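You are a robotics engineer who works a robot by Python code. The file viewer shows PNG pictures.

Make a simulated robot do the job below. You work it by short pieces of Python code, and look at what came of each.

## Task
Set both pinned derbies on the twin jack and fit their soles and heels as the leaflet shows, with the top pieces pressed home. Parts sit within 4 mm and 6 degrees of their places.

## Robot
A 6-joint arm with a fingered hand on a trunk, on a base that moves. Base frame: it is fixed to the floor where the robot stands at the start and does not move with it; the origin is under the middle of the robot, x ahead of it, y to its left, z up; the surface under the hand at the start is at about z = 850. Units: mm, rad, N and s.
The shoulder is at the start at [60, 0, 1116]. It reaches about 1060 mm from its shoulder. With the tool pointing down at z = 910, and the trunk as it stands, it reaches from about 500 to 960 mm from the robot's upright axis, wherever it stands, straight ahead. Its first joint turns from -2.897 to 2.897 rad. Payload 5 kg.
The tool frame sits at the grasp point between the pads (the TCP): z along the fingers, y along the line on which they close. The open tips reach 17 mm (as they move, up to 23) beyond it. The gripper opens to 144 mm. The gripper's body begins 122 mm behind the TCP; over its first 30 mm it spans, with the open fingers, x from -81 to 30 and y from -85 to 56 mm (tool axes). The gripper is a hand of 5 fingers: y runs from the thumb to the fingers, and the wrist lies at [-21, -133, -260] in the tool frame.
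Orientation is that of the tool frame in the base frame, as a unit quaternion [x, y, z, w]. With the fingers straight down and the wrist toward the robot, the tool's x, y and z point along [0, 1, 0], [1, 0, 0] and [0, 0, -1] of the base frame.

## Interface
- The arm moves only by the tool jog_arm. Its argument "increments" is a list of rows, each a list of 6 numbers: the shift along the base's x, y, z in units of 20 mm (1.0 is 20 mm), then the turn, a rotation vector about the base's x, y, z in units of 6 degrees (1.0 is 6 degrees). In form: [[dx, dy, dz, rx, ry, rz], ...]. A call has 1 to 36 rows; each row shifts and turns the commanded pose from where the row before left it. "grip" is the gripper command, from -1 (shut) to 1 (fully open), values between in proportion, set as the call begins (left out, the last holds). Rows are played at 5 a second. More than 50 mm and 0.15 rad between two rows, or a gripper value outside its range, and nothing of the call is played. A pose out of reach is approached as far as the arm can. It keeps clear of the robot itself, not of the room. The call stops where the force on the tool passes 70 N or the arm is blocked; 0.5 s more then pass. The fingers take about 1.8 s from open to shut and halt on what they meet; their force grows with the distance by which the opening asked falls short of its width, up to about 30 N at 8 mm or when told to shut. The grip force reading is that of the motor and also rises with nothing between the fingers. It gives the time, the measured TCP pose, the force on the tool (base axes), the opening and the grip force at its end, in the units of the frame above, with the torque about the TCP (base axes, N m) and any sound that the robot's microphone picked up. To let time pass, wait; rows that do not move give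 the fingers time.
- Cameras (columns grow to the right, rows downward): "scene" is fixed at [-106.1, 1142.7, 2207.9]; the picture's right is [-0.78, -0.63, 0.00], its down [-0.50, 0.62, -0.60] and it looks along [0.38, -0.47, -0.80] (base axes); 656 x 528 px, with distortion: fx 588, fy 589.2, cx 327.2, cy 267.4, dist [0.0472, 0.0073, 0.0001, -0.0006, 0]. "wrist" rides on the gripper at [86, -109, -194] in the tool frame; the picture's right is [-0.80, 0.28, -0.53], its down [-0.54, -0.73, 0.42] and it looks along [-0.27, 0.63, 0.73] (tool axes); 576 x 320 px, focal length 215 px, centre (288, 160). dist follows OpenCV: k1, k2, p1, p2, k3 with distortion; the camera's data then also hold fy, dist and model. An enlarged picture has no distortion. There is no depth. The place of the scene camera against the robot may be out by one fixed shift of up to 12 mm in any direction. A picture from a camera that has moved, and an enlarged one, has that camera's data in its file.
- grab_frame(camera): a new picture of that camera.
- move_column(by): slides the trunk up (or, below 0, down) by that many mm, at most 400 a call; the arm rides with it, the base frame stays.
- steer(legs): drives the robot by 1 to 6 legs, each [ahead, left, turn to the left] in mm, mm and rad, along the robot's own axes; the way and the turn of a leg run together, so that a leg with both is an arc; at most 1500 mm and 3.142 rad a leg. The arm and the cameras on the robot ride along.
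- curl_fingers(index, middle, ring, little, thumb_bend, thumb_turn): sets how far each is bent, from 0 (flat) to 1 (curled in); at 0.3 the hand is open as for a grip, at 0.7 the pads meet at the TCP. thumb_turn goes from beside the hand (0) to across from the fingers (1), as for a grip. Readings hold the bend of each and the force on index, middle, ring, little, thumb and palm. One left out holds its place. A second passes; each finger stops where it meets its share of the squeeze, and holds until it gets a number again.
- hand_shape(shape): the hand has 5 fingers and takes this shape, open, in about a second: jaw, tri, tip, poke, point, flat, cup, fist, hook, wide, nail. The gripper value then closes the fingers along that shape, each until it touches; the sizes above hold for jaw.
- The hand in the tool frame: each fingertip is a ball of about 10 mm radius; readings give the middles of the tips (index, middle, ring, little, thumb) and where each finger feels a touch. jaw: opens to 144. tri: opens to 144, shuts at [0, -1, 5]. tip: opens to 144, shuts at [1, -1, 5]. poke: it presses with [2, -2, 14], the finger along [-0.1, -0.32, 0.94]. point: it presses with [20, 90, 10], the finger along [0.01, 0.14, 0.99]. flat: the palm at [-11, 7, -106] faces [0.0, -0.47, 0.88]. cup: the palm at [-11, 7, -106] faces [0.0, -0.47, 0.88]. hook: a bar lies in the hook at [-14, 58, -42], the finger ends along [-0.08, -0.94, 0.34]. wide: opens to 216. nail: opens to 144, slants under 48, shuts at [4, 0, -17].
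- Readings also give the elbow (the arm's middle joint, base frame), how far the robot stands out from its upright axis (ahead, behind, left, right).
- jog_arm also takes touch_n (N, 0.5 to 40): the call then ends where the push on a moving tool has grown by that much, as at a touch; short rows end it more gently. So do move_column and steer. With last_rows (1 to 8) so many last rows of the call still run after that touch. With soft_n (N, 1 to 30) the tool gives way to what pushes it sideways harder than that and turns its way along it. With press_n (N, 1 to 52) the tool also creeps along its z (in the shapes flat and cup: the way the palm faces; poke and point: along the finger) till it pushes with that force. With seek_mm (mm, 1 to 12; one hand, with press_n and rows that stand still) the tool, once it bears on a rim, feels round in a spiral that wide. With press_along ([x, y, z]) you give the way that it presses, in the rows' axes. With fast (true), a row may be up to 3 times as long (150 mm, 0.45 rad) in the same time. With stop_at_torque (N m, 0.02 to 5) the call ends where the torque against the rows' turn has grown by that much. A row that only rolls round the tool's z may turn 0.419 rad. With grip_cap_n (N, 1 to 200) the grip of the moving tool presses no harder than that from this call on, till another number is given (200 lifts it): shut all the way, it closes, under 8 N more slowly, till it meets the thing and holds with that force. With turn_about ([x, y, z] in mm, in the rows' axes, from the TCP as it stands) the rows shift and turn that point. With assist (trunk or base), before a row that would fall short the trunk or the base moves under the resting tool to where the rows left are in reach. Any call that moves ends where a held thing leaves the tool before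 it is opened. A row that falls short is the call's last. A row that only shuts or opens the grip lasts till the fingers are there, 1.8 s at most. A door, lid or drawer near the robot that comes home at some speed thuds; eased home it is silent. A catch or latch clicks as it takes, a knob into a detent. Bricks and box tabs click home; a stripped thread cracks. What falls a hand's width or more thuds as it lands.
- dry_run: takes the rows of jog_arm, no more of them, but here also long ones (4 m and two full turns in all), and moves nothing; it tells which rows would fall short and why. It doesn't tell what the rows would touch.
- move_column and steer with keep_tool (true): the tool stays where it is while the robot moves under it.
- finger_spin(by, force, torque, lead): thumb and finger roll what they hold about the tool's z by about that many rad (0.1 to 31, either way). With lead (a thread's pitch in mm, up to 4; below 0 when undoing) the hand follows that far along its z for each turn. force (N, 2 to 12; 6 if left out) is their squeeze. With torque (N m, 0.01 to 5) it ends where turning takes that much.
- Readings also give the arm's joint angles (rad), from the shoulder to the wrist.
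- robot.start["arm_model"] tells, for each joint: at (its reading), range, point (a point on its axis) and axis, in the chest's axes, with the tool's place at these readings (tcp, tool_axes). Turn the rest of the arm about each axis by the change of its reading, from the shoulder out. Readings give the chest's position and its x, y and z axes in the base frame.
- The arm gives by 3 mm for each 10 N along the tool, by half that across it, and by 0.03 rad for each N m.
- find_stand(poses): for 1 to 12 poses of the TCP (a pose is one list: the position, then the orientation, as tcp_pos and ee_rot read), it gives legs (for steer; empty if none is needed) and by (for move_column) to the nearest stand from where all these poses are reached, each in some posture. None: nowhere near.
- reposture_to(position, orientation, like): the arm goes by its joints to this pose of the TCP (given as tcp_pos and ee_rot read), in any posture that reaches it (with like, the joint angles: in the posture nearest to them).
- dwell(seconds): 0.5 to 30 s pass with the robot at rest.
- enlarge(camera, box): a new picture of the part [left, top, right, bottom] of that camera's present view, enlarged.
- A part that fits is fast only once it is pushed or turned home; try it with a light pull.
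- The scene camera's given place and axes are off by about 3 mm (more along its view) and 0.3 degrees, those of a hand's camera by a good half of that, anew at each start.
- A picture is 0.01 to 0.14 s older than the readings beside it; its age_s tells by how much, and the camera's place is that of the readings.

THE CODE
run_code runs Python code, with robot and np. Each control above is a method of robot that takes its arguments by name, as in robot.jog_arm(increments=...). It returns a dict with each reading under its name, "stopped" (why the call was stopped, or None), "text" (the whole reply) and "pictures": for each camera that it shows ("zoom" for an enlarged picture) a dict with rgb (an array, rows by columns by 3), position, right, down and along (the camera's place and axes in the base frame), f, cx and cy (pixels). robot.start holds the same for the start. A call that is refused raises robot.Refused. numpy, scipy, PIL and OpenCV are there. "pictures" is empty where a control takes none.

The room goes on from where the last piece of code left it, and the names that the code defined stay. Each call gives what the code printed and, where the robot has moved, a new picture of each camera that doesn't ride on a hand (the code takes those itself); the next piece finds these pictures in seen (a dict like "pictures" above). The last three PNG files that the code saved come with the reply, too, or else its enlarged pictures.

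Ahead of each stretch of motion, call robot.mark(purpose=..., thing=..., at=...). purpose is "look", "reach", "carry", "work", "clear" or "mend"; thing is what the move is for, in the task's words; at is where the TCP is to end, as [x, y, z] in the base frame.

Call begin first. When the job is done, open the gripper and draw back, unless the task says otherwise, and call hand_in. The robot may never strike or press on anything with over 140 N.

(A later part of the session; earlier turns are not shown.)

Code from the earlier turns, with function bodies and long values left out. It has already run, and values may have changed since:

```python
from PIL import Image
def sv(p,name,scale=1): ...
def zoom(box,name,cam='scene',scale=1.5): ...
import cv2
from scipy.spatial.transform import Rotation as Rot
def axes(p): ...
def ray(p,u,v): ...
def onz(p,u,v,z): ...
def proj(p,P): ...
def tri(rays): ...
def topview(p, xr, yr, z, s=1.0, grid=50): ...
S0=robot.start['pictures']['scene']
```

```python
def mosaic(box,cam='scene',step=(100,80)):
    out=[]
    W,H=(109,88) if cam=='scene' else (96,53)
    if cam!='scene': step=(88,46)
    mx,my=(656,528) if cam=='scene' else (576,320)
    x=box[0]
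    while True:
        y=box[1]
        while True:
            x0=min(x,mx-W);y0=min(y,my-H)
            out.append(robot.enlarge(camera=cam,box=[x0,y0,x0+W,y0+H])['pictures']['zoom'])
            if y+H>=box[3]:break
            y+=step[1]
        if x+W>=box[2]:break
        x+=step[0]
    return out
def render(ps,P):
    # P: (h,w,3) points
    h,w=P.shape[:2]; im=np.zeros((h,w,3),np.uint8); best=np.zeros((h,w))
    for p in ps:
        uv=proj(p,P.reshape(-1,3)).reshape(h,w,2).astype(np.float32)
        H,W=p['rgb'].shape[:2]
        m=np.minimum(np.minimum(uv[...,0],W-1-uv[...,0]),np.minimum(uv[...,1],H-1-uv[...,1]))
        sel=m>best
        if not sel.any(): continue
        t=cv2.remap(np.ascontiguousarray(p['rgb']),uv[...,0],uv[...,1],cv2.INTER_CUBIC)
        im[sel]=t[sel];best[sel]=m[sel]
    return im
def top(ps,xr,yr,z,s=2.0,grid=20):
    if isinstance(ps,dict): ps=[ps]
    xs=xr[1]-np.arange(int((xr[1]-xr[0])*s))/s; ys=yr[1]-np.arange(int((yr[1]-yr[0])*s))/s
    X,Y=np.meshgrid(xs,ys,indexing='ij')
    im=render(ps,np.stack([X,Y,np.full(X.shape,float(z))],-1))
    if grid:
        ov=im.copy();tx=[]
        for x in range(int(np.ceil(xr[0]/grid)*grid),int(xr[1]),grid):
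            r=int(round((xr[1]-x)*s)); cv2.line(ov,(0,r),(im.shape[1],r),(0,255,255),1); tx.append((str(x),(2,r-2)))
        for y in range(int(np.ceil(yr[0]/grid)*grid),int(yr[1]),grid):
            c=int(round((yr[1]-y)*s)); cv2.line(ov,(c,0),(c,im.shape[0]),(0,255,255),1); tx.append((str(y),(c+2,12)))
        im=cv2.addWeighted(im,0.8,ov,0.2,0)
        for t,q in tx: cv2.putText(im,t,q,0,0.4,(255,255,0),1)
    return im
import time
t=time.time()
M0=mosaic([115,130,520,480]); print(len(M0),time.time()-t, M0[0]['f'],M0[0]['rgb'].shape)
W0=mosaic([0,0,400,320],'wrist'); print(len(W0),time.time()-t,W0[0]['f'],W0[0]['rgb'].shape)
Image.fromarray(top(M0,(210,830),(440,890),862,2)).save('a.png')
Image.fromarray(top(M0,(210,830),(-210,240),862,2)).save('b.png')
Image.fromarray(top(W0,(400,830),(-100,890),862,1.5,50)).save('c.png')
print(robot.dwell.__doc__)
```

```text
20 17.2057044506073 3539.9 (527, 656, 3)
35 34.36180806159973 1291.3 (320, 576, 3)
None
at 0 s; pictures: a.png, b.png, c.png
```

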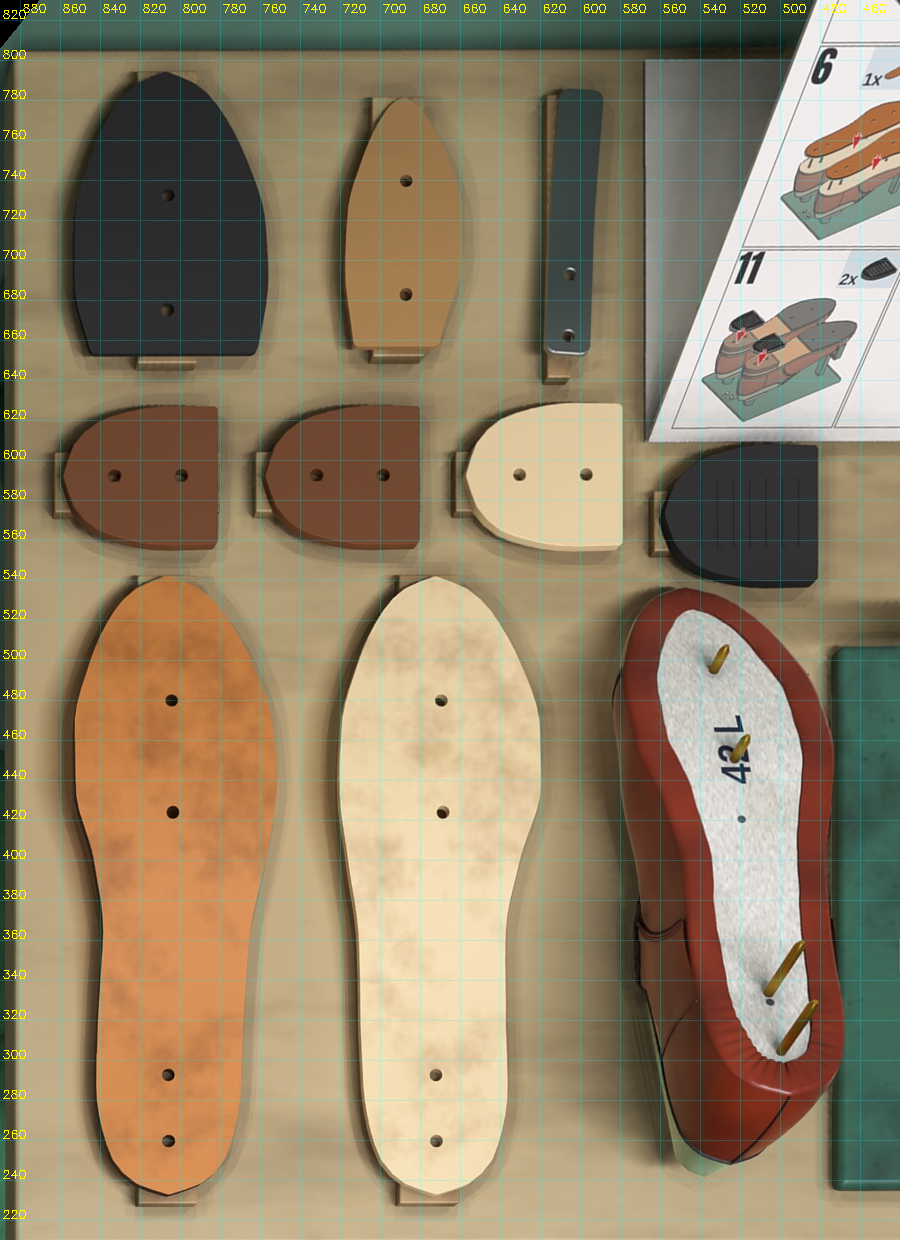

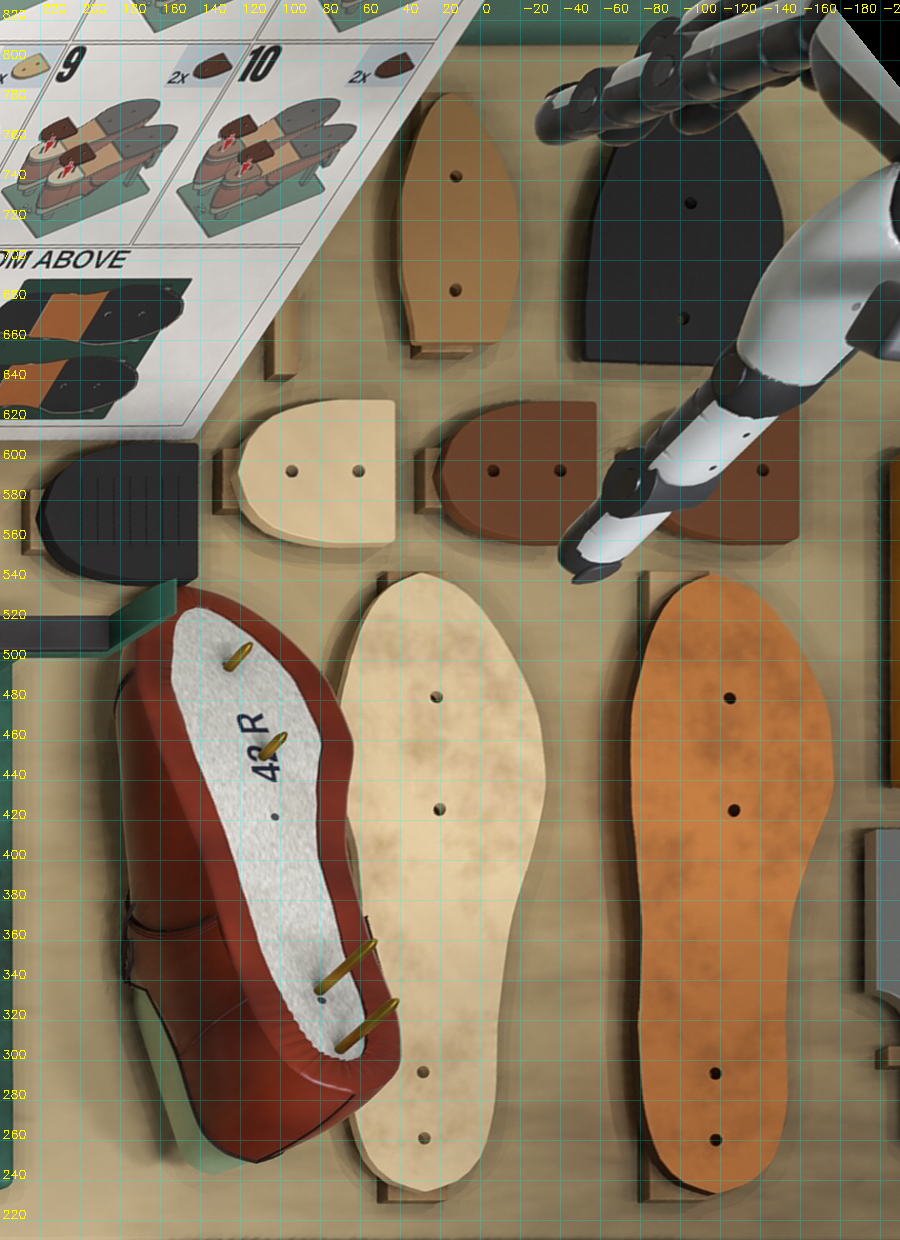

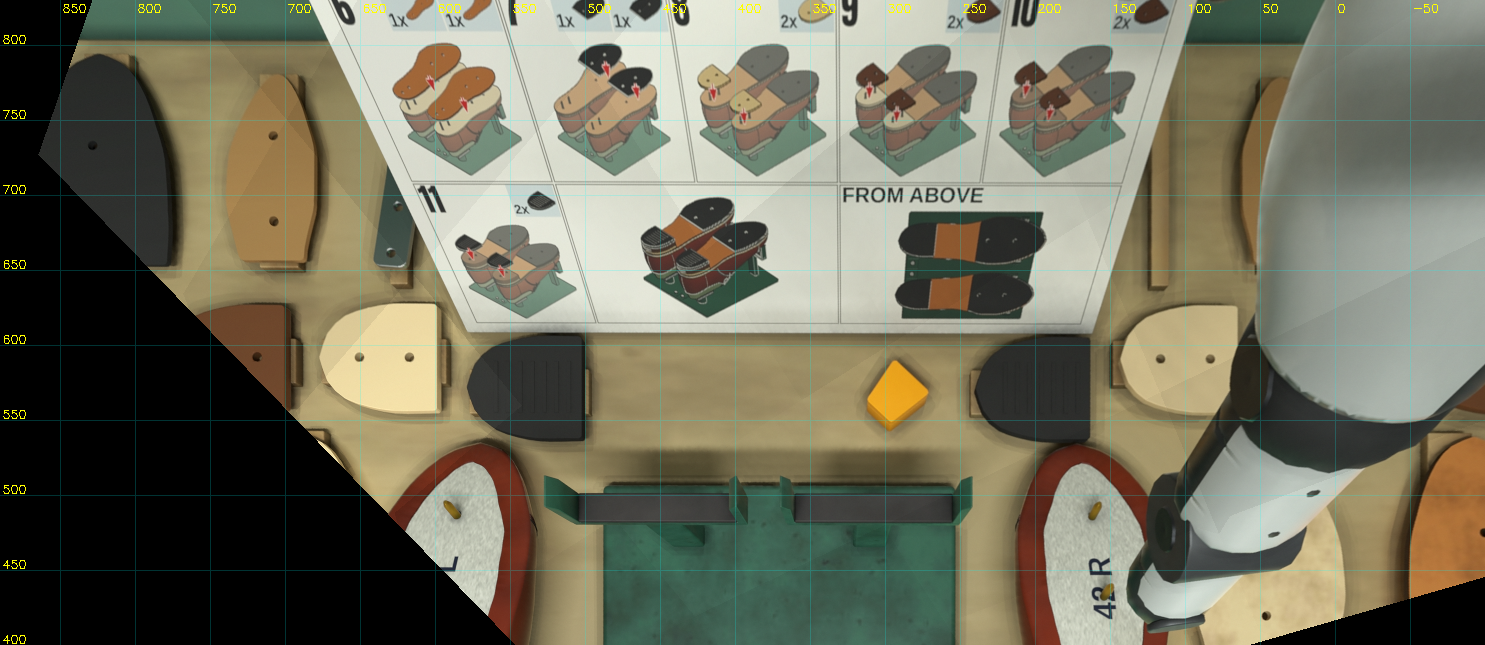

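```python
from scipy.optimize import least_squares
AM=robot.start['arm_model']
q0=np.array(AM['at']); QR=np.array(AM['range']); PT=np.array(AM['point']); AX=np.array(AM['axis'])
T0=np.eye(4); T0[:3,:3]=np.array(AM['tool_axes']).T; T0[:3,3]=AM['tcp']
JI=[0,1,3,4,5,6]
def fk(q,full=False):
    T=np.eye(4); pts=[]
    for i in JI:
        pts.append(T[:3,:3]@PT[i]+T[:3,3])
        R=Rot.from_rotvec(AX[i]/np.linalg.norm(AX[i])*(q[i]-q0[i])).as_matrix()
        E=np.eye(4);E[:3,:3]=R;E[:3,3]=PT[i]-R@PT[i]; T=T@E
    T=T@T0
    return (T,np.array(pts)) if full else T
def ik(P,R,base,qi,col=0,lim=True):
    # base=(x,y,heading)
    Rb=Rot.from_euler('z',base[2]).as_matrix(); c=np.array([base[0],base[1],1116+col])+Rb@np.array([1.7,-1,0])
    Pc=Rb.T@(np.array(P)-c); Rc=Rb.T@R
    def f(x):
        q=np.zeros(7);q[JI]=x;T=fk(q)
        return np.r_[T[:3,3]-Pc,300*Rot.from_matrix(T[:3,:3]@Rc.T).as_rotvec()]
    lo,hi=QR[JI,0],QR[JI,1]
    s=least_squares(f,np.clip(np.array(qi)[JI],lo+1e-3,hi-1e-3),bounds=(lo,hi))
    q=np.zeros(7);q[JI]=s.x
    return q,np.linalg.norm(s.fun)
def Rdown(yaw_deg):
    # yaw = direction of tool y in base
    a=np.radians(yaw_deg); y=np.array([np.cos(a),np.sin(a),0]); z=np.array([0,0,-1.]); return np.stack([np.cross(y,z),y,z],1)
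np.set_printoptions(precision=2,suppress=True,linewidth=160)
RA=Rdown(90)
for base in [(-150,250,0),(-200,250,0),(-250,250,0),(-200,100,0)]:
    print('base',base)
    for nm,P,R in [('heelL',(290,415,1000),RA),('heelR',(290,300,1000),RA),('midL',(370,415,1000),RA),('toeL',(470,415,1000),RA),('shoeL',(350,560,910),RA),('shoeR',(350,165,910),RA),('outL',(370,826,862),RA),('outR',(370,-95,862),RA),('halfL',(700,826,862),RA),('halfR',(700,-80,862),RA),('liftL',(592,835,862),Rdown(0)),('liftR',(592,-100,862),Rdown(0))]:
        q,e=ik(P,R,base,q0); print(nm,q,round(e,1))
```

```text
base (-150, 250, 0)
heelL [-0.08  0.02  0.    2.18  0.43  1.22 -2.26] 0.0
heelR [ 0.2   0.04  0.    2.16  0.28  1.41 -2.52] 0.0
midL [-0.07  0.22  0.    1.93  0.4   1.27 -2.25] 0.0
toeL [-0.06  0.48  0.    1.56  0.32  1.38 -2.22] 0.0
shoeL [-0.37  0.39  0.    1.95  0.69  0.91 -2.12] 0.0
shoeR [ 0.44  0.43  0.    1.9   0.21  1.42 -2.76] 0.0
outL [-0.75  0.85  0.    1.31  0.59  0.78 -1.59] 0.0
outR [ 0.77  0.9   0.    1.22 -0.13  1.79 -3.  ] 14.2
halfL [-0.51  1.48  0.    0.21 -2.21 -1.09  2.17] 114.2
halfR [ 0.52  1.44  0.    0.21 -1.98 -1.87  1.64] 118.6
liftL [-0.8   1.46  0.    0.21 -0.86  1.21  0.64] 14.3
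liftR [ 0.59  0.87  0.    1.28  0.54  0.63 -1.29] 0.0
base (-200, 250, 0)
heelL [-0.08  0.15  0.    2.02  0.41  1.25 -2.26] 0.0
heelR [ 0.18  0.16  0.    2.01  0.28  1.42 -2.49] 0.0
midL [-0.06  0.35  0.    1.75  0.36  1.32 -2.24] 0.0
toeL [-0.05  0.62  0.    1.35  0.27  1.46 -2.19] 0.0
shoeL [-0.34  0.5   0.    1.78  0.61  0.97 -2.09] 0.0
shoeR [ 0.4   0.53  0.    1.73  0.2   1.47 -2.71] 0.0
outL [-0.7   0.97  0.    1.1  -2.18 -0.89  2.04] 0.0
outR [ 0.73  1.02  0.    0.99 -0.16  1.91 -3.  ] 6.9
halfL [-0.49  1.48  0.    0.21 -2.21 -1.02  2.11] 147.2
halfR [ 0.5   1.44  0.    0.21 -2.02 -1.75  1.59] 149.8
liftL [-0.75  1.47  0.    0.21 -0.82  1.1   0.65] 41.1
liftR [ 0.55  1.    0.    1.04  0.4   0.71 -1.14] 0.0
base (-250, 250, 0)
heelL [-0.07  0.27  0.    1.86  0.38  1.29 -2.24] 0.0
heelR [ 0.16  0.29  0.    1.84  0.27  1.45 -2.46] 0.0
midL [-0.06  0.48  0.    1.56  0.32  1.38 -2.22] 0.0
toeL [-0.05  0.78  0.    1.08  0.21  1.56 -2.17] 0.0
shoeL [-0.31  0.61  0.    1.6  -2.04 -1.05  1.64] 0.0
shoeR [ 0.37  0.64  0.    1.55  0.18  1.52 -2.67] 0.0
outL [-0.65  1.12  0.    0.83 -2.2  -1.03  2.15] 0.0
outR [ 0.69  1.2   0.    0.67 -0.22  2.09 -3.  ] 3.7
halfL [-0.47  1.49  0.    0.21 -2.21 -0.95  2.05] 181.0
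halfR [ 0.47  1.45  0.    0.21 -2.06 -1.64  1.55] 181.5
liftL [-0.71  1.48  0.    0.21 -0.78  1.    0.66] 69.4
liftR [ 0.52  1.19  0.    0.69 -2.46 -0.85  2.58] 0.0
base (-200, 100, 0)
heelL [-0.39  0.24  0.    1.91  0.51  1.05 -1.95] 0.0
heelR [-0.15  0.16  0.    2.01  0.45  1.19 -2.18] 0.0
midL [-0.33  0.43  0.    1.64  0.44  1.15 -1.95] 0.0
toeL [-0.28  0.7   0.    1.22  0.32  1.33 -1.94] 0.0
shoeL [-0.57  0.66  0.    1.52  0.59  0.89 -1.79] 0.0
shoeR [ 0.13  0.44  0.    1.88  0.4   1.25 -2.5 ] 0.0
outL [-0.84  1.46  0.    0.21 -2.34 -1.14  2.56] 21.1
outR [ 0.55  0.77  0.    1.46  0.09  1.58 -2.84] 0.0
halfL [-0.63  1.5   0.    0.21 -2.27 -0.79  2.12] 209.0
halfR [ 0.35  1.45  0.    0.21 -1.98 -1.77  1.74] 105.5
liftL [-0.86  1.49  0.    0.21 -0.86  0.95  0.87] 124.9
liftR [ 0.35  0.81  0.    1.4   0.47  0.44 -0.95] 0.0
at 0 s; pictures: none, as the robot has not moved
```

```python
from scipy.ndimage import map_coordinates, gaussian_filter
def patch(ps,c,half=9,s=8,ex=(1,0,0),ey=(0,1,0)):
    if isinstance(ps,dict): ps=[ps]
    g=np.arange(-half*s,half*s+1)/s
    A,B=np.meshgrid(g,g,indexing='ij')
    P=np.array(c,float)-A[...,None]*np.array(ex)-B[...,None]*np.array(ey)
    # best single picture
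    bm=-1e9
    for p in ps:
        u,v=proj(p,c)[0];H,W=p['rgb'].shape[:2];m=min(u,W-u,v,H-v)
        if m>bm: bm=m;bp=p
    return render([bp] if bm>half*3 else ps,P),P
def findhole(ps,c,r=2.8,search=4,s=8):
    half=int(search+r+3)
    im,P=patch(ps,c,half,s); f=im.astype(float)
    n=im.shape[0]; m=n//2
    ring=np.concatenate([f[0],f[-1],f[:,0],f[:,-1]]); bg=np.median(ring,0)
    D=np.linalg.norm(gaussian_filter(f,(1,1,0))-bg,axis=2)
    D=np.minimum(D,max(8,0.45*np.percentile(D,97)))
    yy,xx=np.mgrid[-int((r+1.5)*s):int((r+1.5)*s)+1,-int((r+1.5)*s):int((r+1.5)*s)+1]; rr=np.hypot(xx,yy)/s
    k1=((rr<r)&(rr>r-1.3)).astype(float);k2=((rr>=r)&(rr<r+1.3)).astype(float);K=k1/k1.sum()-k2/k2.sum()
    sc=cv2.filter2D(D,-1,K); w=int(search*s); sub=sc[m-w:m+w+1,m-w:m+w+1]
    i,j=np.unravel_index(np.argmax(sub),sub.shape); i+=m-w;j+=m-w
    v=im.copy(); cv2.circle(v,(int(j),int(i)),int(r*s),(0,255,0),1)
    return P[i,j],cv2.resize(v,(140,140))
def sheet(ims,name,n=8):
    h=max(i.shape[0] for i in ims);w=max(i.shape[1] for i in ims)
    rows=(len(ims)+n-1)//n; S=np.zeros((rows*h,min(n,len(ims))*w,3),np.uint8)
    for k,i in enumerate(ims): S[k//n*h:k//n*h+i.shape[0],k%n*w:k%n*w+i.shape[1]]=i
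    Image.fromarray(S).save(name)
def px2(xr1,yr1,s,u,v): return (xr1-v/s,yr1-u/s)
HS={'halfL':[(168,196),(168,311)],'fillL':[(406,181),(406,295)],'shankL':[(570,274),(569,336)],'b2L':[(181,475),(114,475)],'b1L':[(383,475),(317,475)],'crL':[(586,474),(519,474)],
'outL':[(171,701),(173,812),(168,1075),(168,1141)],'midL':[(441,701),(443,812),(436,1075),(436,1141)]}
HS={k:[px2(830,890,2,*a) for a in v] for k,v in HS.items()}
H2={'halfR':[(691,203),(684,318)],'fillR':[(456,177),(456,290)],'crR':[(359,471),(292,471)],'b1R':[(560,470),(493,470)],'b2R':[(763,470)],'midR':[(436,697),(440,810),(423,1072),(424,1138)],'outR':[(730,698),(734,810),(715,1073),(716,1139)]}
HS.update({k:[px2(830,240,2,*a) for a in v] for k,v in H2.items()})
ims=[];HSC={}
for k,v in HS.items():
    HSC[k]=[]
    for a in v:
        P,im=findhole(M0,(*a,862),search=2); HSC[k].append(P); ims.append(im)
    print(k,np.array(HSC[k])[:,:2].tolist(),np.linalg.norm(np.diff(HSC[k],axis=0),axis=1))
sheet(ims,'a.png',9)
HW={('halfL',0):(92,145),('fillL',0):(273,135),('fillL',1):(274,221),('shankL',1):(390,253),('b1L',0):(257,357),('crL',0):(409,357),('crL',1):(359,357),('crR',0):(1210,359),('crR',1):(1160,359),('midR',1):(1266,616)}
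ims=[];HWC={}
for k,a in HW.items():
    P,im=findhole(W0,(*px2(830,890,1.5,*a),862),search=2);HWC[k]=P;ims.append(im);print(k,P,P-HSC[k[0]][k[1]])
sheet(ims,'b.png',10)
```

```text
halfL [[732.75, 805.75], [675.875, 806.0]] [56.88]
fillL [[739.625, 686.875], [683.25, 686.875]] [56.38]
shankL [[692.25, 605.25], [663.25, 605.875]] [29.01]
b2L [[592.625, 798.875], [592.5, 832.375]] [33.5]
b1L [[592.75, 698.0], [592.625, 731.25]] [33.25]
crL [[592.75, 596.75], [592.625, 630.125]] [33.38]
outL [[479.875, 804.625], [424.5, 803.625], [293.125, 806.25], [260.0, 805.625]] [ 55.38 131.4   33.13]
midL [[479.75, 669.375], [423.625, 668.875], [292.875, 672.5], [259.875, 672.0]] [ 56.13 130.8   33.  ]
halfR [[728.625, -104.875], [671.625, -102.0]] [57.07]
fillR [[741.75, 12.125], [684.5, 12.75]] [57.25]
crR [[594.75, 61.125], [594.75, 94.375]] [33.25]
b1R [[594.625, -40.25], [595.0, -6.375]] [33.88]
b2R [[595.375, -141.0]] []
midR [[481.5, 21.625], [425.625, 20.25], [294.25, 29.0], [261.0, 28.375]] [ 55.89 131.67  33.26]
outR [[480.875, -125.0], [424.5, -126.5], [293.75, -117.375], [260.5, -117.5]] [ 56.39 131.07  33.25]
('halfL', 0) [733.08 828.79 862.  ] [ 0.33 23.04  0.  ]
('fillL', 0) [739.75 708.   862.  ] [ 0.12 21.12  0.  ]
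('fillL', 1) [682.29 707.46 862.  ] [-0.96 20.58  0.  ]
('shankL', 1) [661.08 629.75 862.  ] [-2.17 23.88  0.  ]
('b1L', 0) [592.12 719.42 862.  ] [-0.62 21.42  0.  ]
('crL', 0) [592.   617.08 862.  ] [-0.75 20.33  0.  ]
('crL', 1) [592.   650.42 862.  ] [-0.62 20.29  0.  ]
('crR', 0) [590.79  83.58 862.  ] [-3.96 22.46  0.  ]
('crR', 1) [590.92 116.92 862.  ] [-3.83 22.54  0.  ]
('midR', 1) [419.58  46.25 862.  ] [-6.04 26.    0.  ]
at 0 s; pictures: a.png, b.png
```

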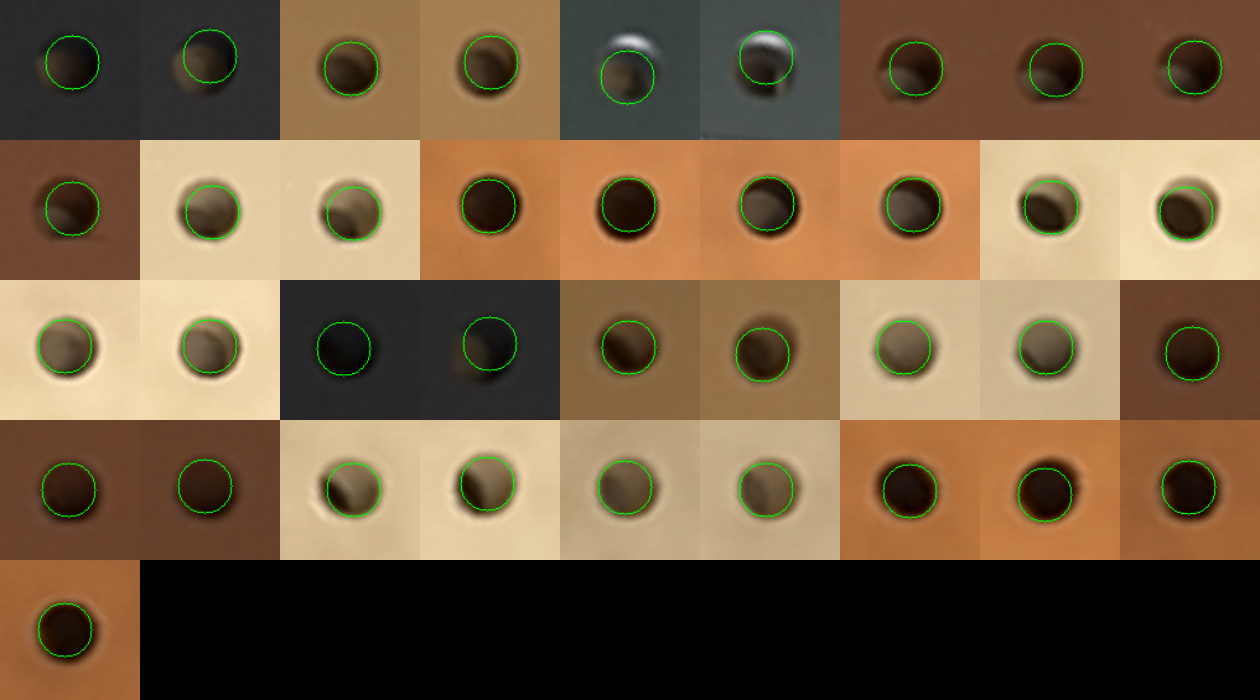

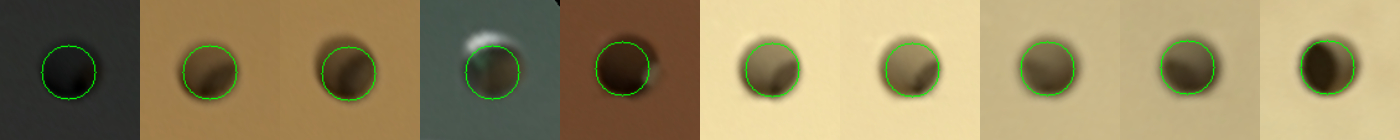

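```python
def pose(r): return np.array(r['tcp_pos'],float),Rot.from_quat(r['ee_rot']).as_matrix()
cur=robot.start
def tips(r):
    P,R=pose(r); return np.array(r['fingertips'])@R.T+P
z=robot.enlarge(camera='scene',box=[325,110,434,198])['pictures']['zoom']
im=cv2.resize(z['rgb'],None,fx=2,fy=2,interpolation=cv2.INTER_CUBIC)
for t in tips(cur):
    for off,col in [((0,0,0),(255,0,0)),((1,-20,0),(0,255,0))]:
        u,v=proj(z,t+off)[0]; d=np.linalg.norm(t-z['position'])
        cv2.circle(im,(int(2*u),int(2*v)),int(2*10*z['f']/d),col,1)
Image.fromarray(im).save('a.png')
# leaflet corner triangulation
Image.fromarray(top(M0,(210,640),(220,620),862,2.5)).save('b.png')
```

```text
at 0 s; pictures: a.png, b.png
```

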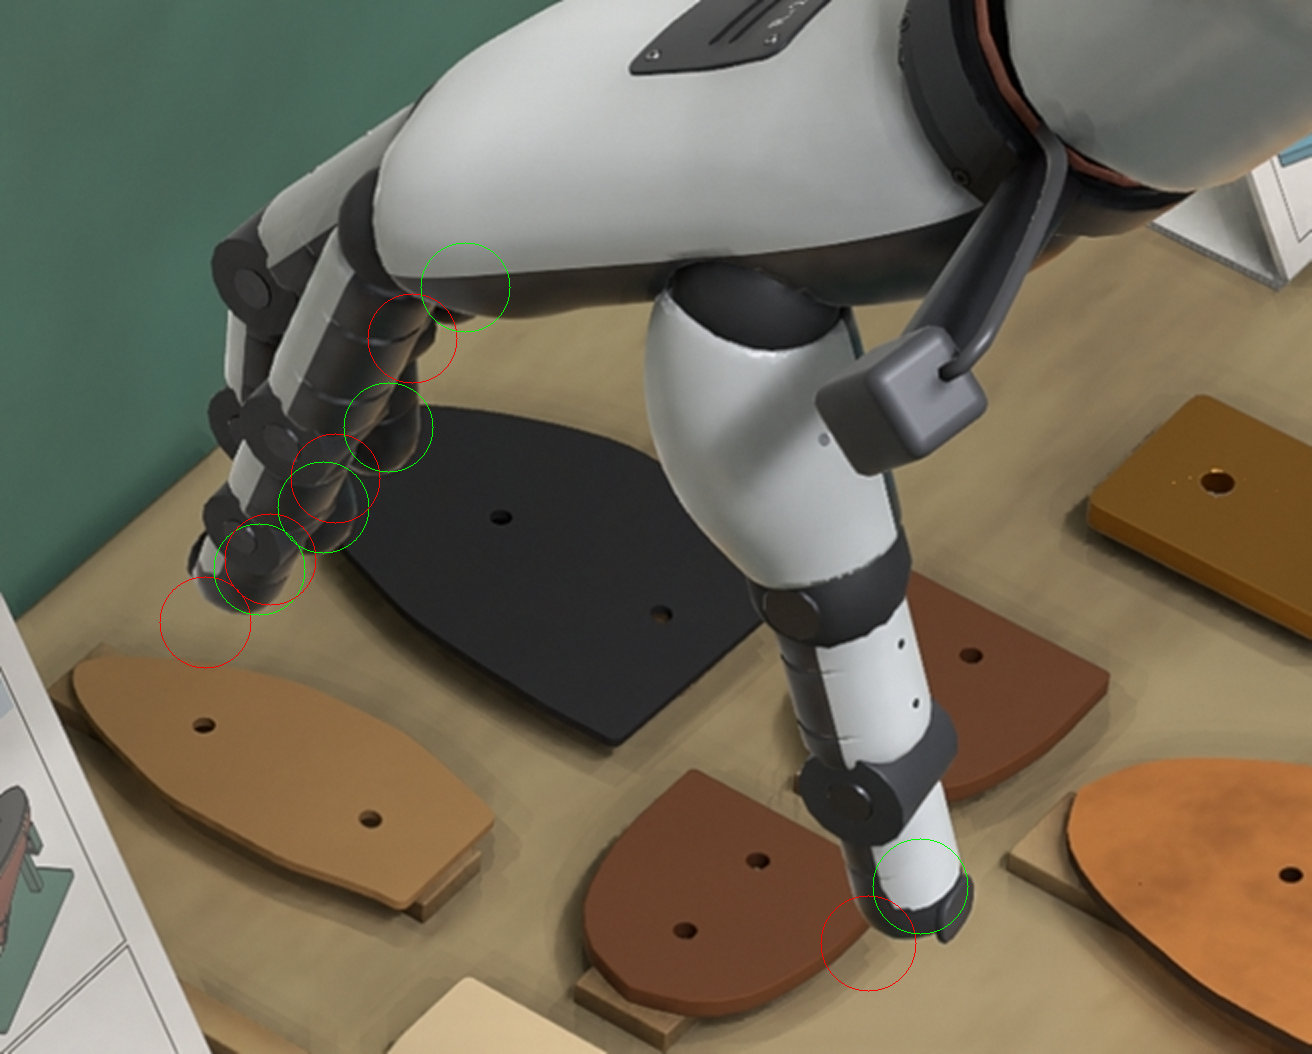

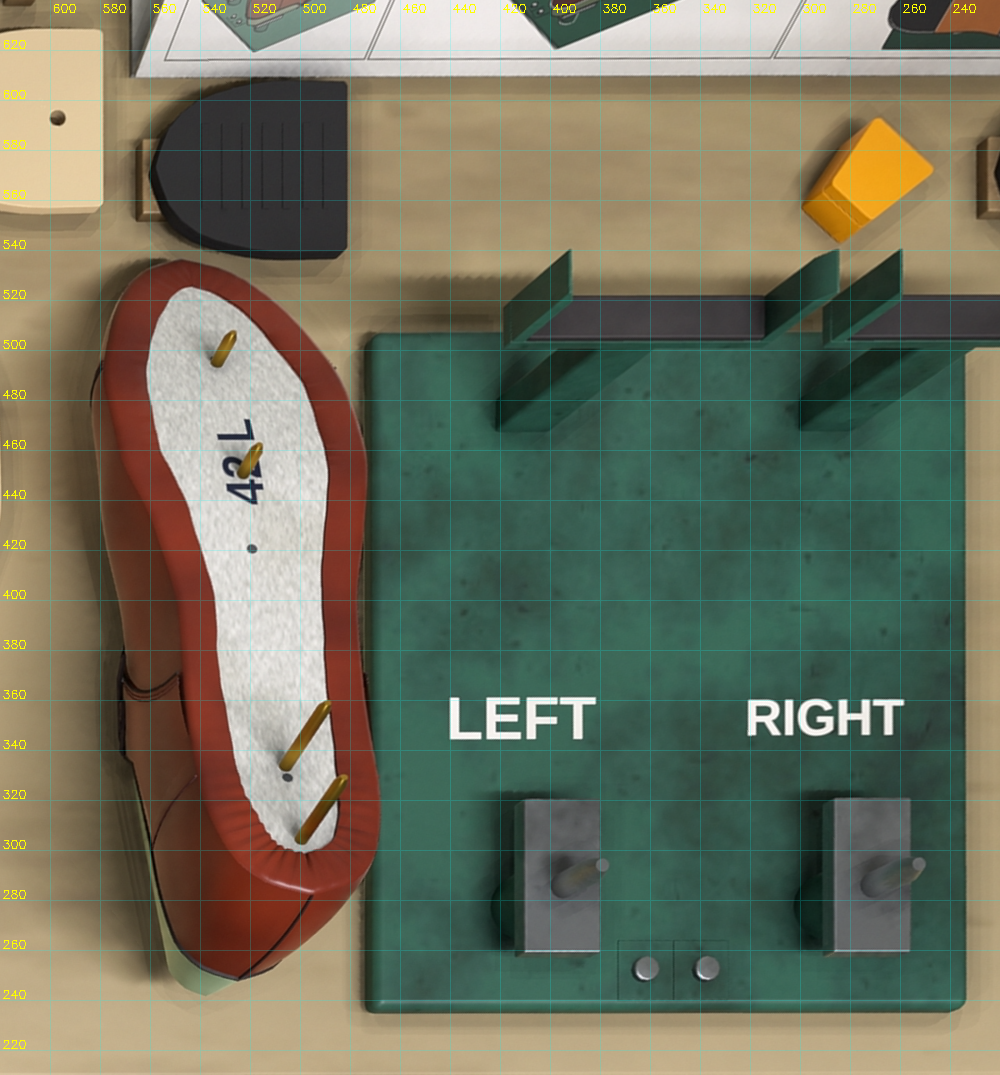

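```python
def pq(P,R): return [float(x) for x in P]+[float(x) for x in Rot.from_matrix(R).as_quat()]
R0=Rdown(0)
sets={'core':[((365,560,910),RA),((365,165,910),RA),((365,420,1000),RA),((280,420,990),RA),((280,300,990),RA),((280,300,1060),RA),((470,420,990),RA)],
'all':[((365,560,910),RA),((365,165,910),RA),((280,420,990),RA),((280,300,990),RA),((370,826,862),RA),((370,-95,862),RA),((592,835,862),R0),((592,-100,862),R0)],
'farL':[((700,826,862),RA),((700,708,862),RA),((280,420,990),RA),((470,420,990),RA)],
'farR':[((700,-80,862),RA),((700,35,862),RA),((280,300,990),RA),((470,300,990),RA)],
'far':[((700,-80,862),RA),((700,826,862),RA),((470,300,990),RA)]}
for k,v in sets.items():
    print(k,robot.find_stand(poses=[pq(*a) for a in v])['text'])
for base in [(-70,250,0),(-70,200,0),(-50,250,0),(-90,220,0)]:
    print(base)
    for nm,P,R in [('heelL',(280,420,990),RA),('heelR',(280,300,990),RA),('shoeR',(365,165,910),RA),('outL',(370,826,862),RA),('outR',(370,-95,862),RA),('midR',(370,45,862),RA),('liftL',(592,835,862),Rdown(0)),('liftR',(592,-100,862),Rdown(0)),('topL',(570,535,862),Rdown(0))]:
        q,e=ik(P,R,base,[0,0.3,0,1.9,0.4,1.2,-2.2] if R is RA else [0,0.5,0,1.5,0,0.8,-0.5]); print(nm,q,round(e,1))
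```

```text
core legs: []
by: 0.0
all legs: [[0.0, 225.0, 0.0]]
by: -100.0
farL legs: [[75.0, 600.0, 0.0]]
by: -200.0
farR legs: [[150.0, 0.0, 0.0]]
by: -200.0
far legs: [[150.0, 225.0, 0.0]]
by: -200.0
(-70, 250, 0)
heelL [-0.12 -0.21  0.    2.44  0.48  1.16 -2.24] 0.0
heelR [ 0.26 -0.19  0.    2.42  0.27  1.41 -2.58] 0.0
shoeR [ 0.5   0.3   0.    2.09  0.21  1.39 -2.83] 0.0
outL [-0.84  0.71  0.    1.57  0.74  0.62 -1.61] 0.0
outR [ 0.84  0.74  0.    1.5  -0.12  1.65 -3.  ] 28.7
midR [ 0.7   0.54  0.    1.86  0.09  1.47 -2.99] 0.0
liftL [-0.88  1.13  0.    0.81 -0.92  1.02  0.95] 0.0
liftR [ 0.67  0.71  0.    1.58  0.75  0.58 -1.54] 0.0
topL [-0.54  0.54  0.    1.87 -1.22  0.41  1.43] 0.0
(-70, 200, 0)
heelL [-0.28 -0.18  0.    2.41  0.55  1.05 -2.11] 0.0
heelR [ 0.1  -0.21  0.    2.44  0.36  1.31 -2.44] 0.0
shoeR [ 0.4   0.25  0.    2.16  0.3   1.32 -2.76] 0.0
outL [-0.89  0.81  0.    1.4   0.63  0.64 -1.46] 0.0
outR [ 0.79  0.67  0.    1.63 -0.05  1.59 -3.  ] 16.7
midR [ 0.62  0.48  0.    1.96  0.16  1.39 -2.93] 0.0
liftL [-0.92  1.45  0.    0.21 -0.93  1.31  0.71] 3.8
liftR [ 0.6   0.64  0.    1.69  0.84  0.49 -1.54] 0.0
topL [-0.62  0.59  0.    1.77 -1.15  0.48  1.38] 0.0
(-50, 250, 0)
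heelL [-0.13 -0.27  0.    2.49  0.47  1.16 -2.23] 0.0
heelR [ 0.27 -0.25  0.    2.47  0.26  1.43 -2.59] 0.0
shoeR [ 0.52  0.26  0.    2.15  0.21  1.38 -2.85] 0.0
outL [-0.86  0.68  0.    1.62  0.78  0.59 -1.61] 0.0
outR [ 0.85  0.71  0.    1.56 -0.12  1.62 -3.  ] 32.7
midR [ 0.72  0.51  0.    1.91  0.08  1.45 -3.  ] 1.1
liftL [-0.9   1.07  0.    0.91 -0.94  0.99  1.02] 0.0
liftR [ 0.69  0.67  0.    1.64  0.79  0.57 -1.61] 0.0
topL [-0.56  0.5   0.    1.93 -1.28  0.41  1.51] 0.0
(-90, 220, 0)
heelL [-0.21 -0.14  0.    2.37  0.52  1.1  -2.17] 0.0
heelR [ 0.15 -0.15  0.    2.38  0.33  1.34 -2.49] 0.0
shoeR [ 0.42  0.31  0.    2.08  0.26  1.35 -2.77] 0.0
outL [-0.85  0.8   0.    1.41  0.64  0.67 -1.52] 0.0
outR [ 0.79  0.73  0.    1.52 -0.08  1.64 -3.  ] 17.4
midR [ 0.63  0.54  0.    1.87  0.14  1.43 -2.93] 0.0
liftL [-0.89  1.45  0.    0.21 -0.91  1.3   0.68] 1.3
liftR [ 0.61  0.7   0.    1.58  0.75  0.53 -1.47] 0.0
topL [-0.57  0.61  0.    1.75 -1.12  0.45  1.32] 0.0
at 0 s; pictures: scene
```

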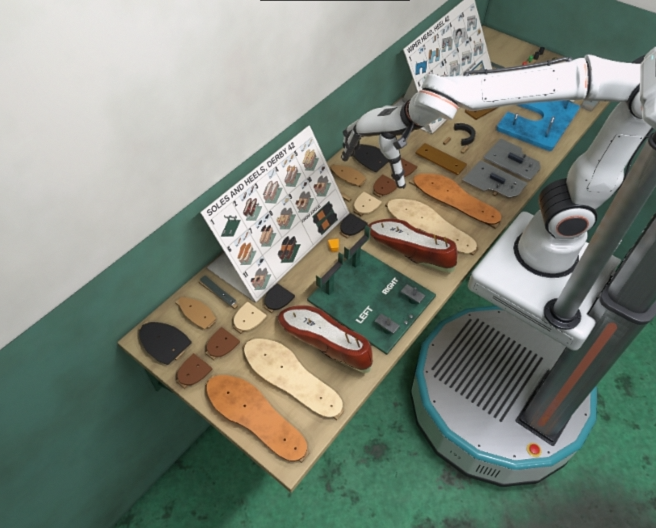

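```python
from scipy.spatial.transform import Slerp
def rows_for(P0,Rs,wps,step=36,rstep=0.12,blend=30,ease=True):
    Ps=[np.array(P0,float)]+[np.array(w[0],float) for w in wps]; Rl=[Rs]
    for w in wps: Rl.append(Rl[-1] if len(w)<2 or w[1] is None else w[1])
    L=[0]
    for i in range(1,len(Ps)):
        a=np.linalg.norm(Rot.from_matrix(Rl[i]@Rl[i-1].T).as_rotvec())
        L.append(L[-1]+max(np.linalg.norm(Ps[i]-Ps[i-1])/step,a/rstep,1e-4))
    L=np.array(L); Ps=np.array(Ps); sl=Slerp(L,Rot.from_matrix(np.array(Rl)))
    tot=L[-1]
    if ease and tot>1.2:
        n=int(np.ceil(tot+1.0)); w=np.ones(n); w[0]=w[-1]=0.5
    else:
        n=max(1,int(np.ceil(tot-1e-6))); w=np.ones(n)
    ts=np.minimum(np.cumsum(w)/w.sum()*tot,tot)
    def at(t): return np.array([np.interp(t,L,Ps[:,k]) for k in range(3)])
    out=[];Pp=Ps[0];Rp=Rs
    for t in ts:
        b=min(blend/step,t,tot-t)
        P=np.mean([at(t+x*b) for x in np.linspace(-1,1,7)],0) if b>0 else at(t)
        R=sl(t).as_matrix()
        out.append([float(x) for x in np.r_[(P-Pp)/20,Rot.from_matrix(R@Rp.T).as_rotvec()/np.radians(6)]]);Pp,Rp=P,R
    return out
def brief(r):
    P,R=pose(r); yaw=np.degrees(np.arctan2(R[1,1],R[0,1]))
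    print('t=%.1f'%r['clock'],'tcp',P,'yaw %.2f'%yaw,'z-axis',np.round(R[:,2],3).tolist(),'F',r['wrist_force'],'T',r['torque'],'open',r['opening'],'gf',r['grasp_force'],'ff',r['finger forces'],'| stop:',r['stopped'], r.get('sound',''))
def upd(r):
    global cur
    cur=r; brief(r); return r
def go(wps,step=36,rstep=0.12,blend=30,ease=True,dry=False,still=0,frm=None,**kw):
    P,R=pose(cur) if frm is None else frm
    rows=rows_for(P,R,wps,step,rstep,blend,ease)+[[0.]*6]*still
    if dry:
        r=robot.dry_run(increments=rows[:36]); print(len(rows),r['text']); return r
    assert len(rows)<=36,len(rows)
    return upd(robot.jog_arm(increments=rows,**kw))
def Ry(deg): return Rot.from_euler('y',deg,degrees=True).as_matrix()
def Rx(deg): return Rot.from_euler('x',deg,degrees=True).as_matrix()
def Rz(deg): return Rot.from_euler('z',deg,degrees=True).as_matrix()
go([((365,560,1050),RA),((365,560,910),Ry(14)@RA)],dry=True)
go([((365,165,1050),RA),((365,165,910),Ry(14)@RA)],dry=True)
go([((365,300,1050),RA),((365,300,950),RA),((280,300,990),RA)],dry=True)
go([((365,300,1050),RA),((370,-95,950),RA),((370,-95,862),RA)],dry=True)
# leaflet plane picture
Image.fromarray(top(W0,(610,720),(140,460),862,5,0)).save('a.png')
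```

```text
18 every row is in reach
fingertips at the last pose, as now bent (base frame): [[353.0, 640.0, 908.0], [377.0, 641.0, 901.0], [401.0, 642.0, 901.0], [429.0, 639.0, 921.0], [363.0, 476.0, 907.0]]
18 every row is in reach
fingertips at the last pose, as now bent (base frame): [[353.0, 245.0, 908.0], [377.0, 246.0, 901.0], [401.0, 247.0, 901.0], [429.0, 244.0, 921.0], [363.0, 81.0, 907.0]]
20 every row is in reach
fingertips at the last pose, as now bent (base frame): [[269.0, 380.0, 986.0], [294.0, 382.0, 985.0], [317.0, 383.0, 991.0], [339.0, 380.0, 1017.0], [278.0, 216.0, 988.0]]
28 every row is in reach
fingertips at the last pose, as now bent (base frame): [[358.0, -15.0, 858.0], [383.0, -13.0, 857.0], [406.0, -12.0, 863.0], [428.0, -15.0, 889.0], [368.0, -179.0, 860.0]]
at 0 s; pictures: scene, a.png
```

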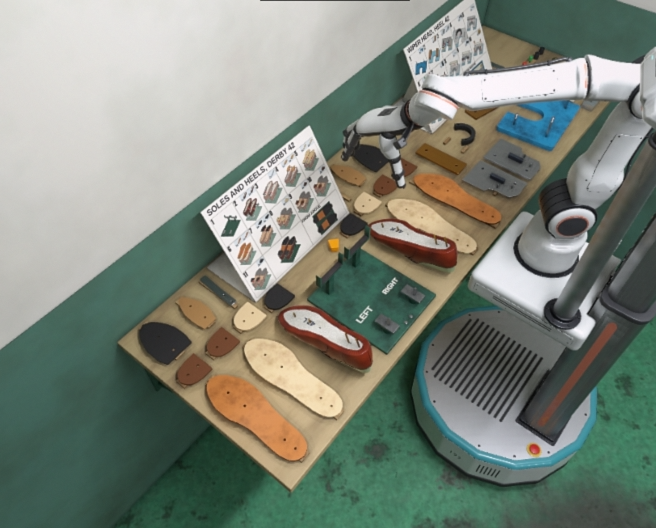

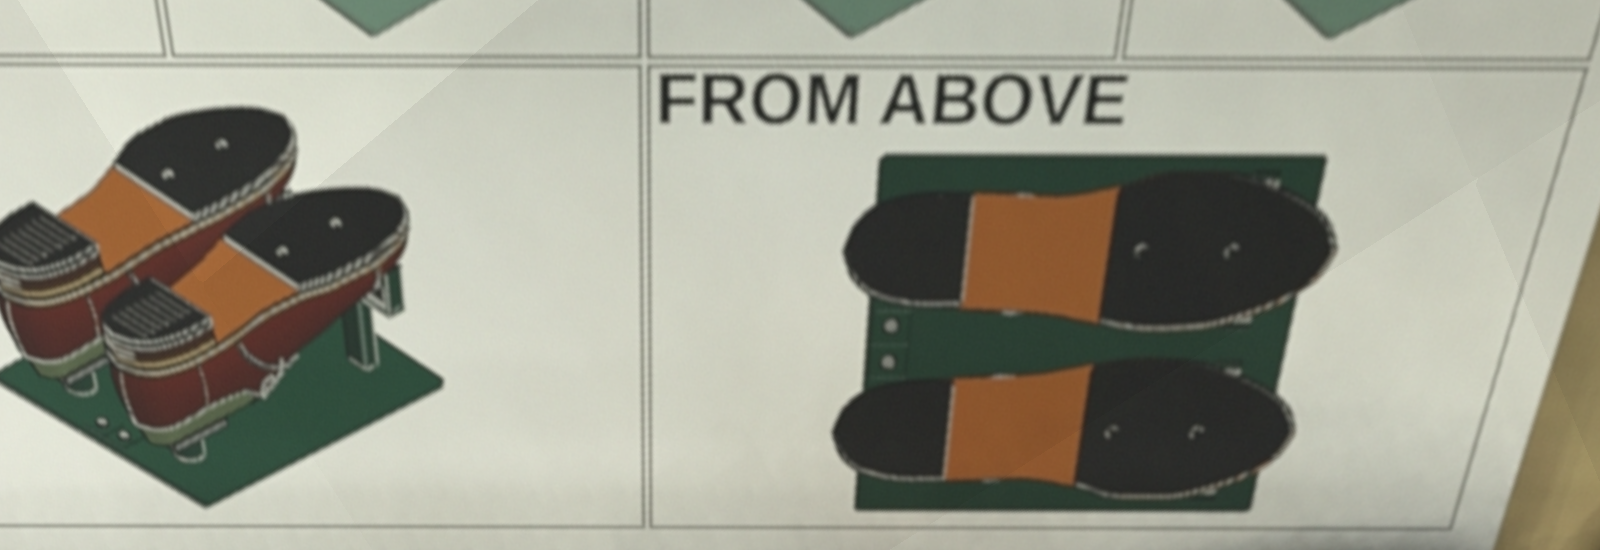

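```python
robot.mark(purpose='reach',thing='left derby',at=[365,560,915])
go([((390,345,1125),Rdown(40))])
w=robot.grab_frame(camera='wrist')['pictures']['wrist']; sv(w,'w.png',2); R1=cur
W1=mosaic([0,0,330,320],'wrist')
Image.fromarray(top(W1,(210,640),(220,720),862,2)).save('a.png')
```

```text
t=2.0 tcp [ 390.4  345.6 1125.5] yaw 40.05 z-axis [0.003, -0.004, -1.0] F [-0.6, 1.3, -0.1] T [0.0, -0.03, 0.0] open 143.7 gf 0.0 ff [0.0, 0.1, 0.0, 0.0, 0.0, 0.0] | stop: None
at 2 s; pictures: scene, w.png, a.png
```

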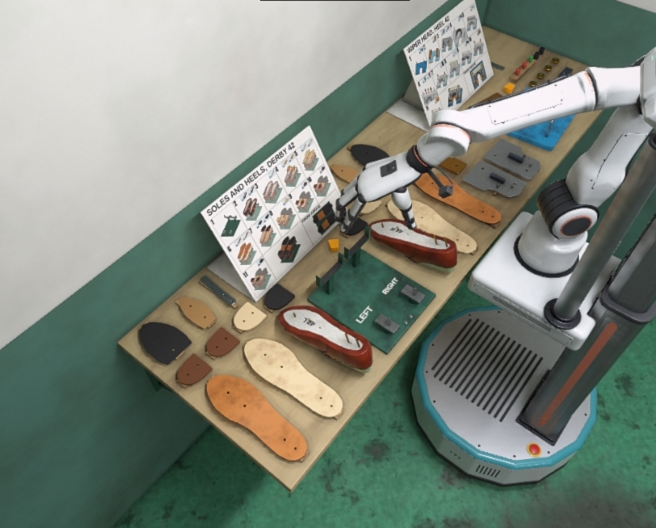

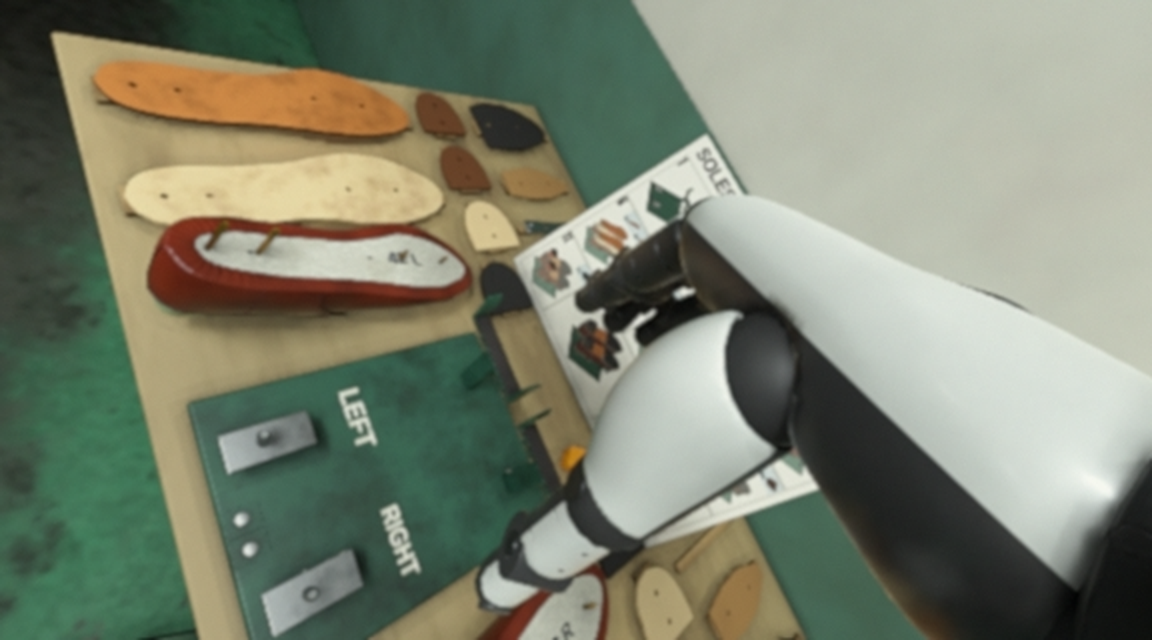

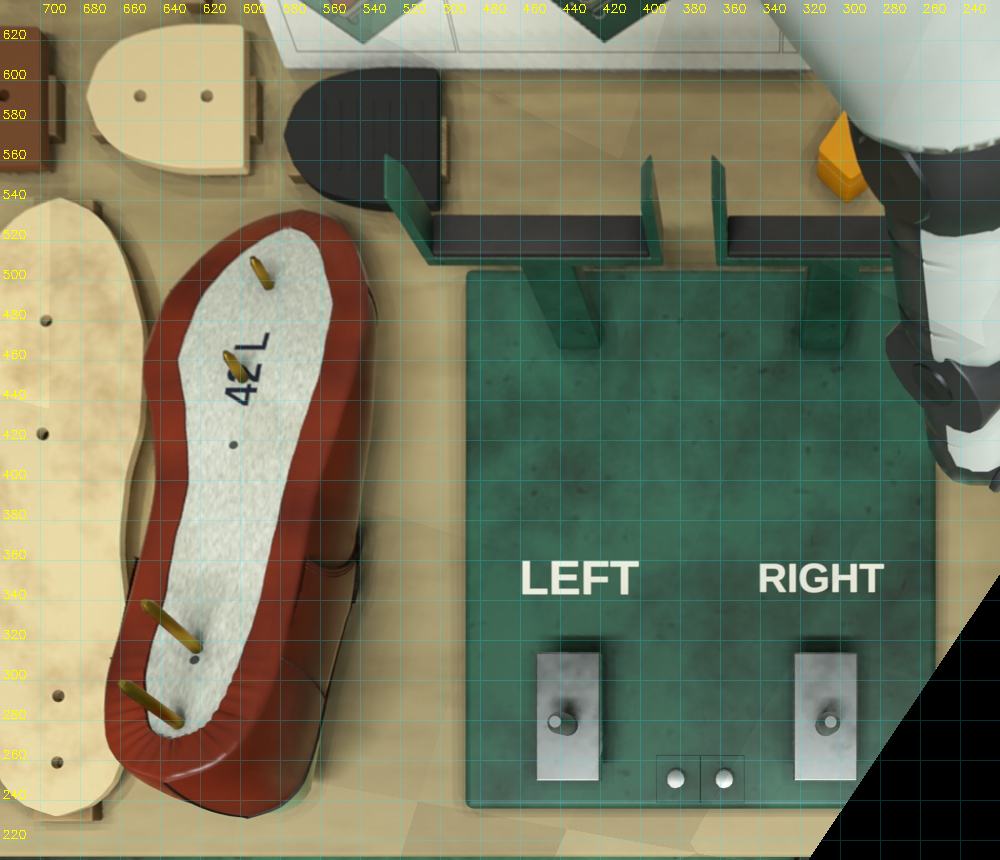

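```python
W1b=mosaic([300,250,400,320],'wrist'); W1+=W1b
MF=mosaic([460,40,530,100])
Image.fromarray(top(MF,(520,830),(-1050,-700),855,3)).save('c.png')
VIEWS={'S':M0,'W0':W0,'W1':W1}
OBS=[]  # (view,name,point,sigma_mm)
def addobs(view,name,P,sig=0.3):
    global OBS
    OBS=[o for o in OBS if not(o[0]==view and o[1]==name)]; OBS.append((view,name,np.array(P,float),sig))
ims=[]
for k,v in HSC.items():
    for i,P in enumerate(v):
        if k in('shankL',): continue
        Q,im=findhole(M0,P,r=3.15,search=1.5); addobs('S',f'{k}{i}',Q,0.3 if 'half' not in k else 0.7); ims.append(im)
for (k,i),P in HWC.items():
    if k=='shankL': continue
    Q,im=findhole(W0,P,r=3.15,search=1.5); addobs('W0',f'{k}{i}',Q,0.3 if 'half' not in k else 0.7); ims.append(im)
sheet(ims,'a.png',10)
ims=[]
for k,v in HSC.items():
    for i,P in enumerate(v):
        if k in('shankL','halfR','outR','midR','b1R','b2R'): continue
        Q,im=findhole(W1,P+[-1 if k[-1]=='L' else -4,23,0],r=3.15,search=6); addobs('W1',f'{k}{i}',Q,0.4 if 'half' not in k else 0.8); cv2.putText(im,f'{k}{i}',(2,12),0,0.4,(0,255,255));ims.append(im); print(k,i,Q-P)
sheet(ims,'b.png',8)
```

```text
halfL 0 [ 1.   22.38  0.  ]
halfL 1 [-0.75 20.38  0.  ]
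fillL 0 [ 0.38 20.75  0.  ]
fillL 1 [-0.5  20.38  0.  ]
b2L 0 [ 0. 21.  0.]
b2L 1 [ 0.12 21.    0.  ]
b1L 0 [-0.38 20.5   0.  ]
b1L 1 [-0.12 20.75  0.  ]
crL 0 [-0.62 20.    0.  ]
crL 1 [-0.5  20.12  0.  ]
outL 0 [ 0.62 29.    0.  ]
outL 1 [-2.38 20.    0.  ]
outL 2 [-0.62 20.25  0.  ]
outL 3 [-0.88 21.62  0.  ]
midL 0 [-0.12 27.62  0.  ]
midL 1 [-0.62 29.    0.  ]
midL 2 [-0.75 18.62  0.  ]
midL 3 [-1.   19.62  0.  ]
fillR 0 [-3.75 21.25  0.  ]
fillR 1 [-3.5 21.   0. ]
crR 0 [-3.75 20.88  0.  ]
crR 1 [-3.75 20.88  0.  ]
at 2 s; pictures: c.png, a.png, b.png
```

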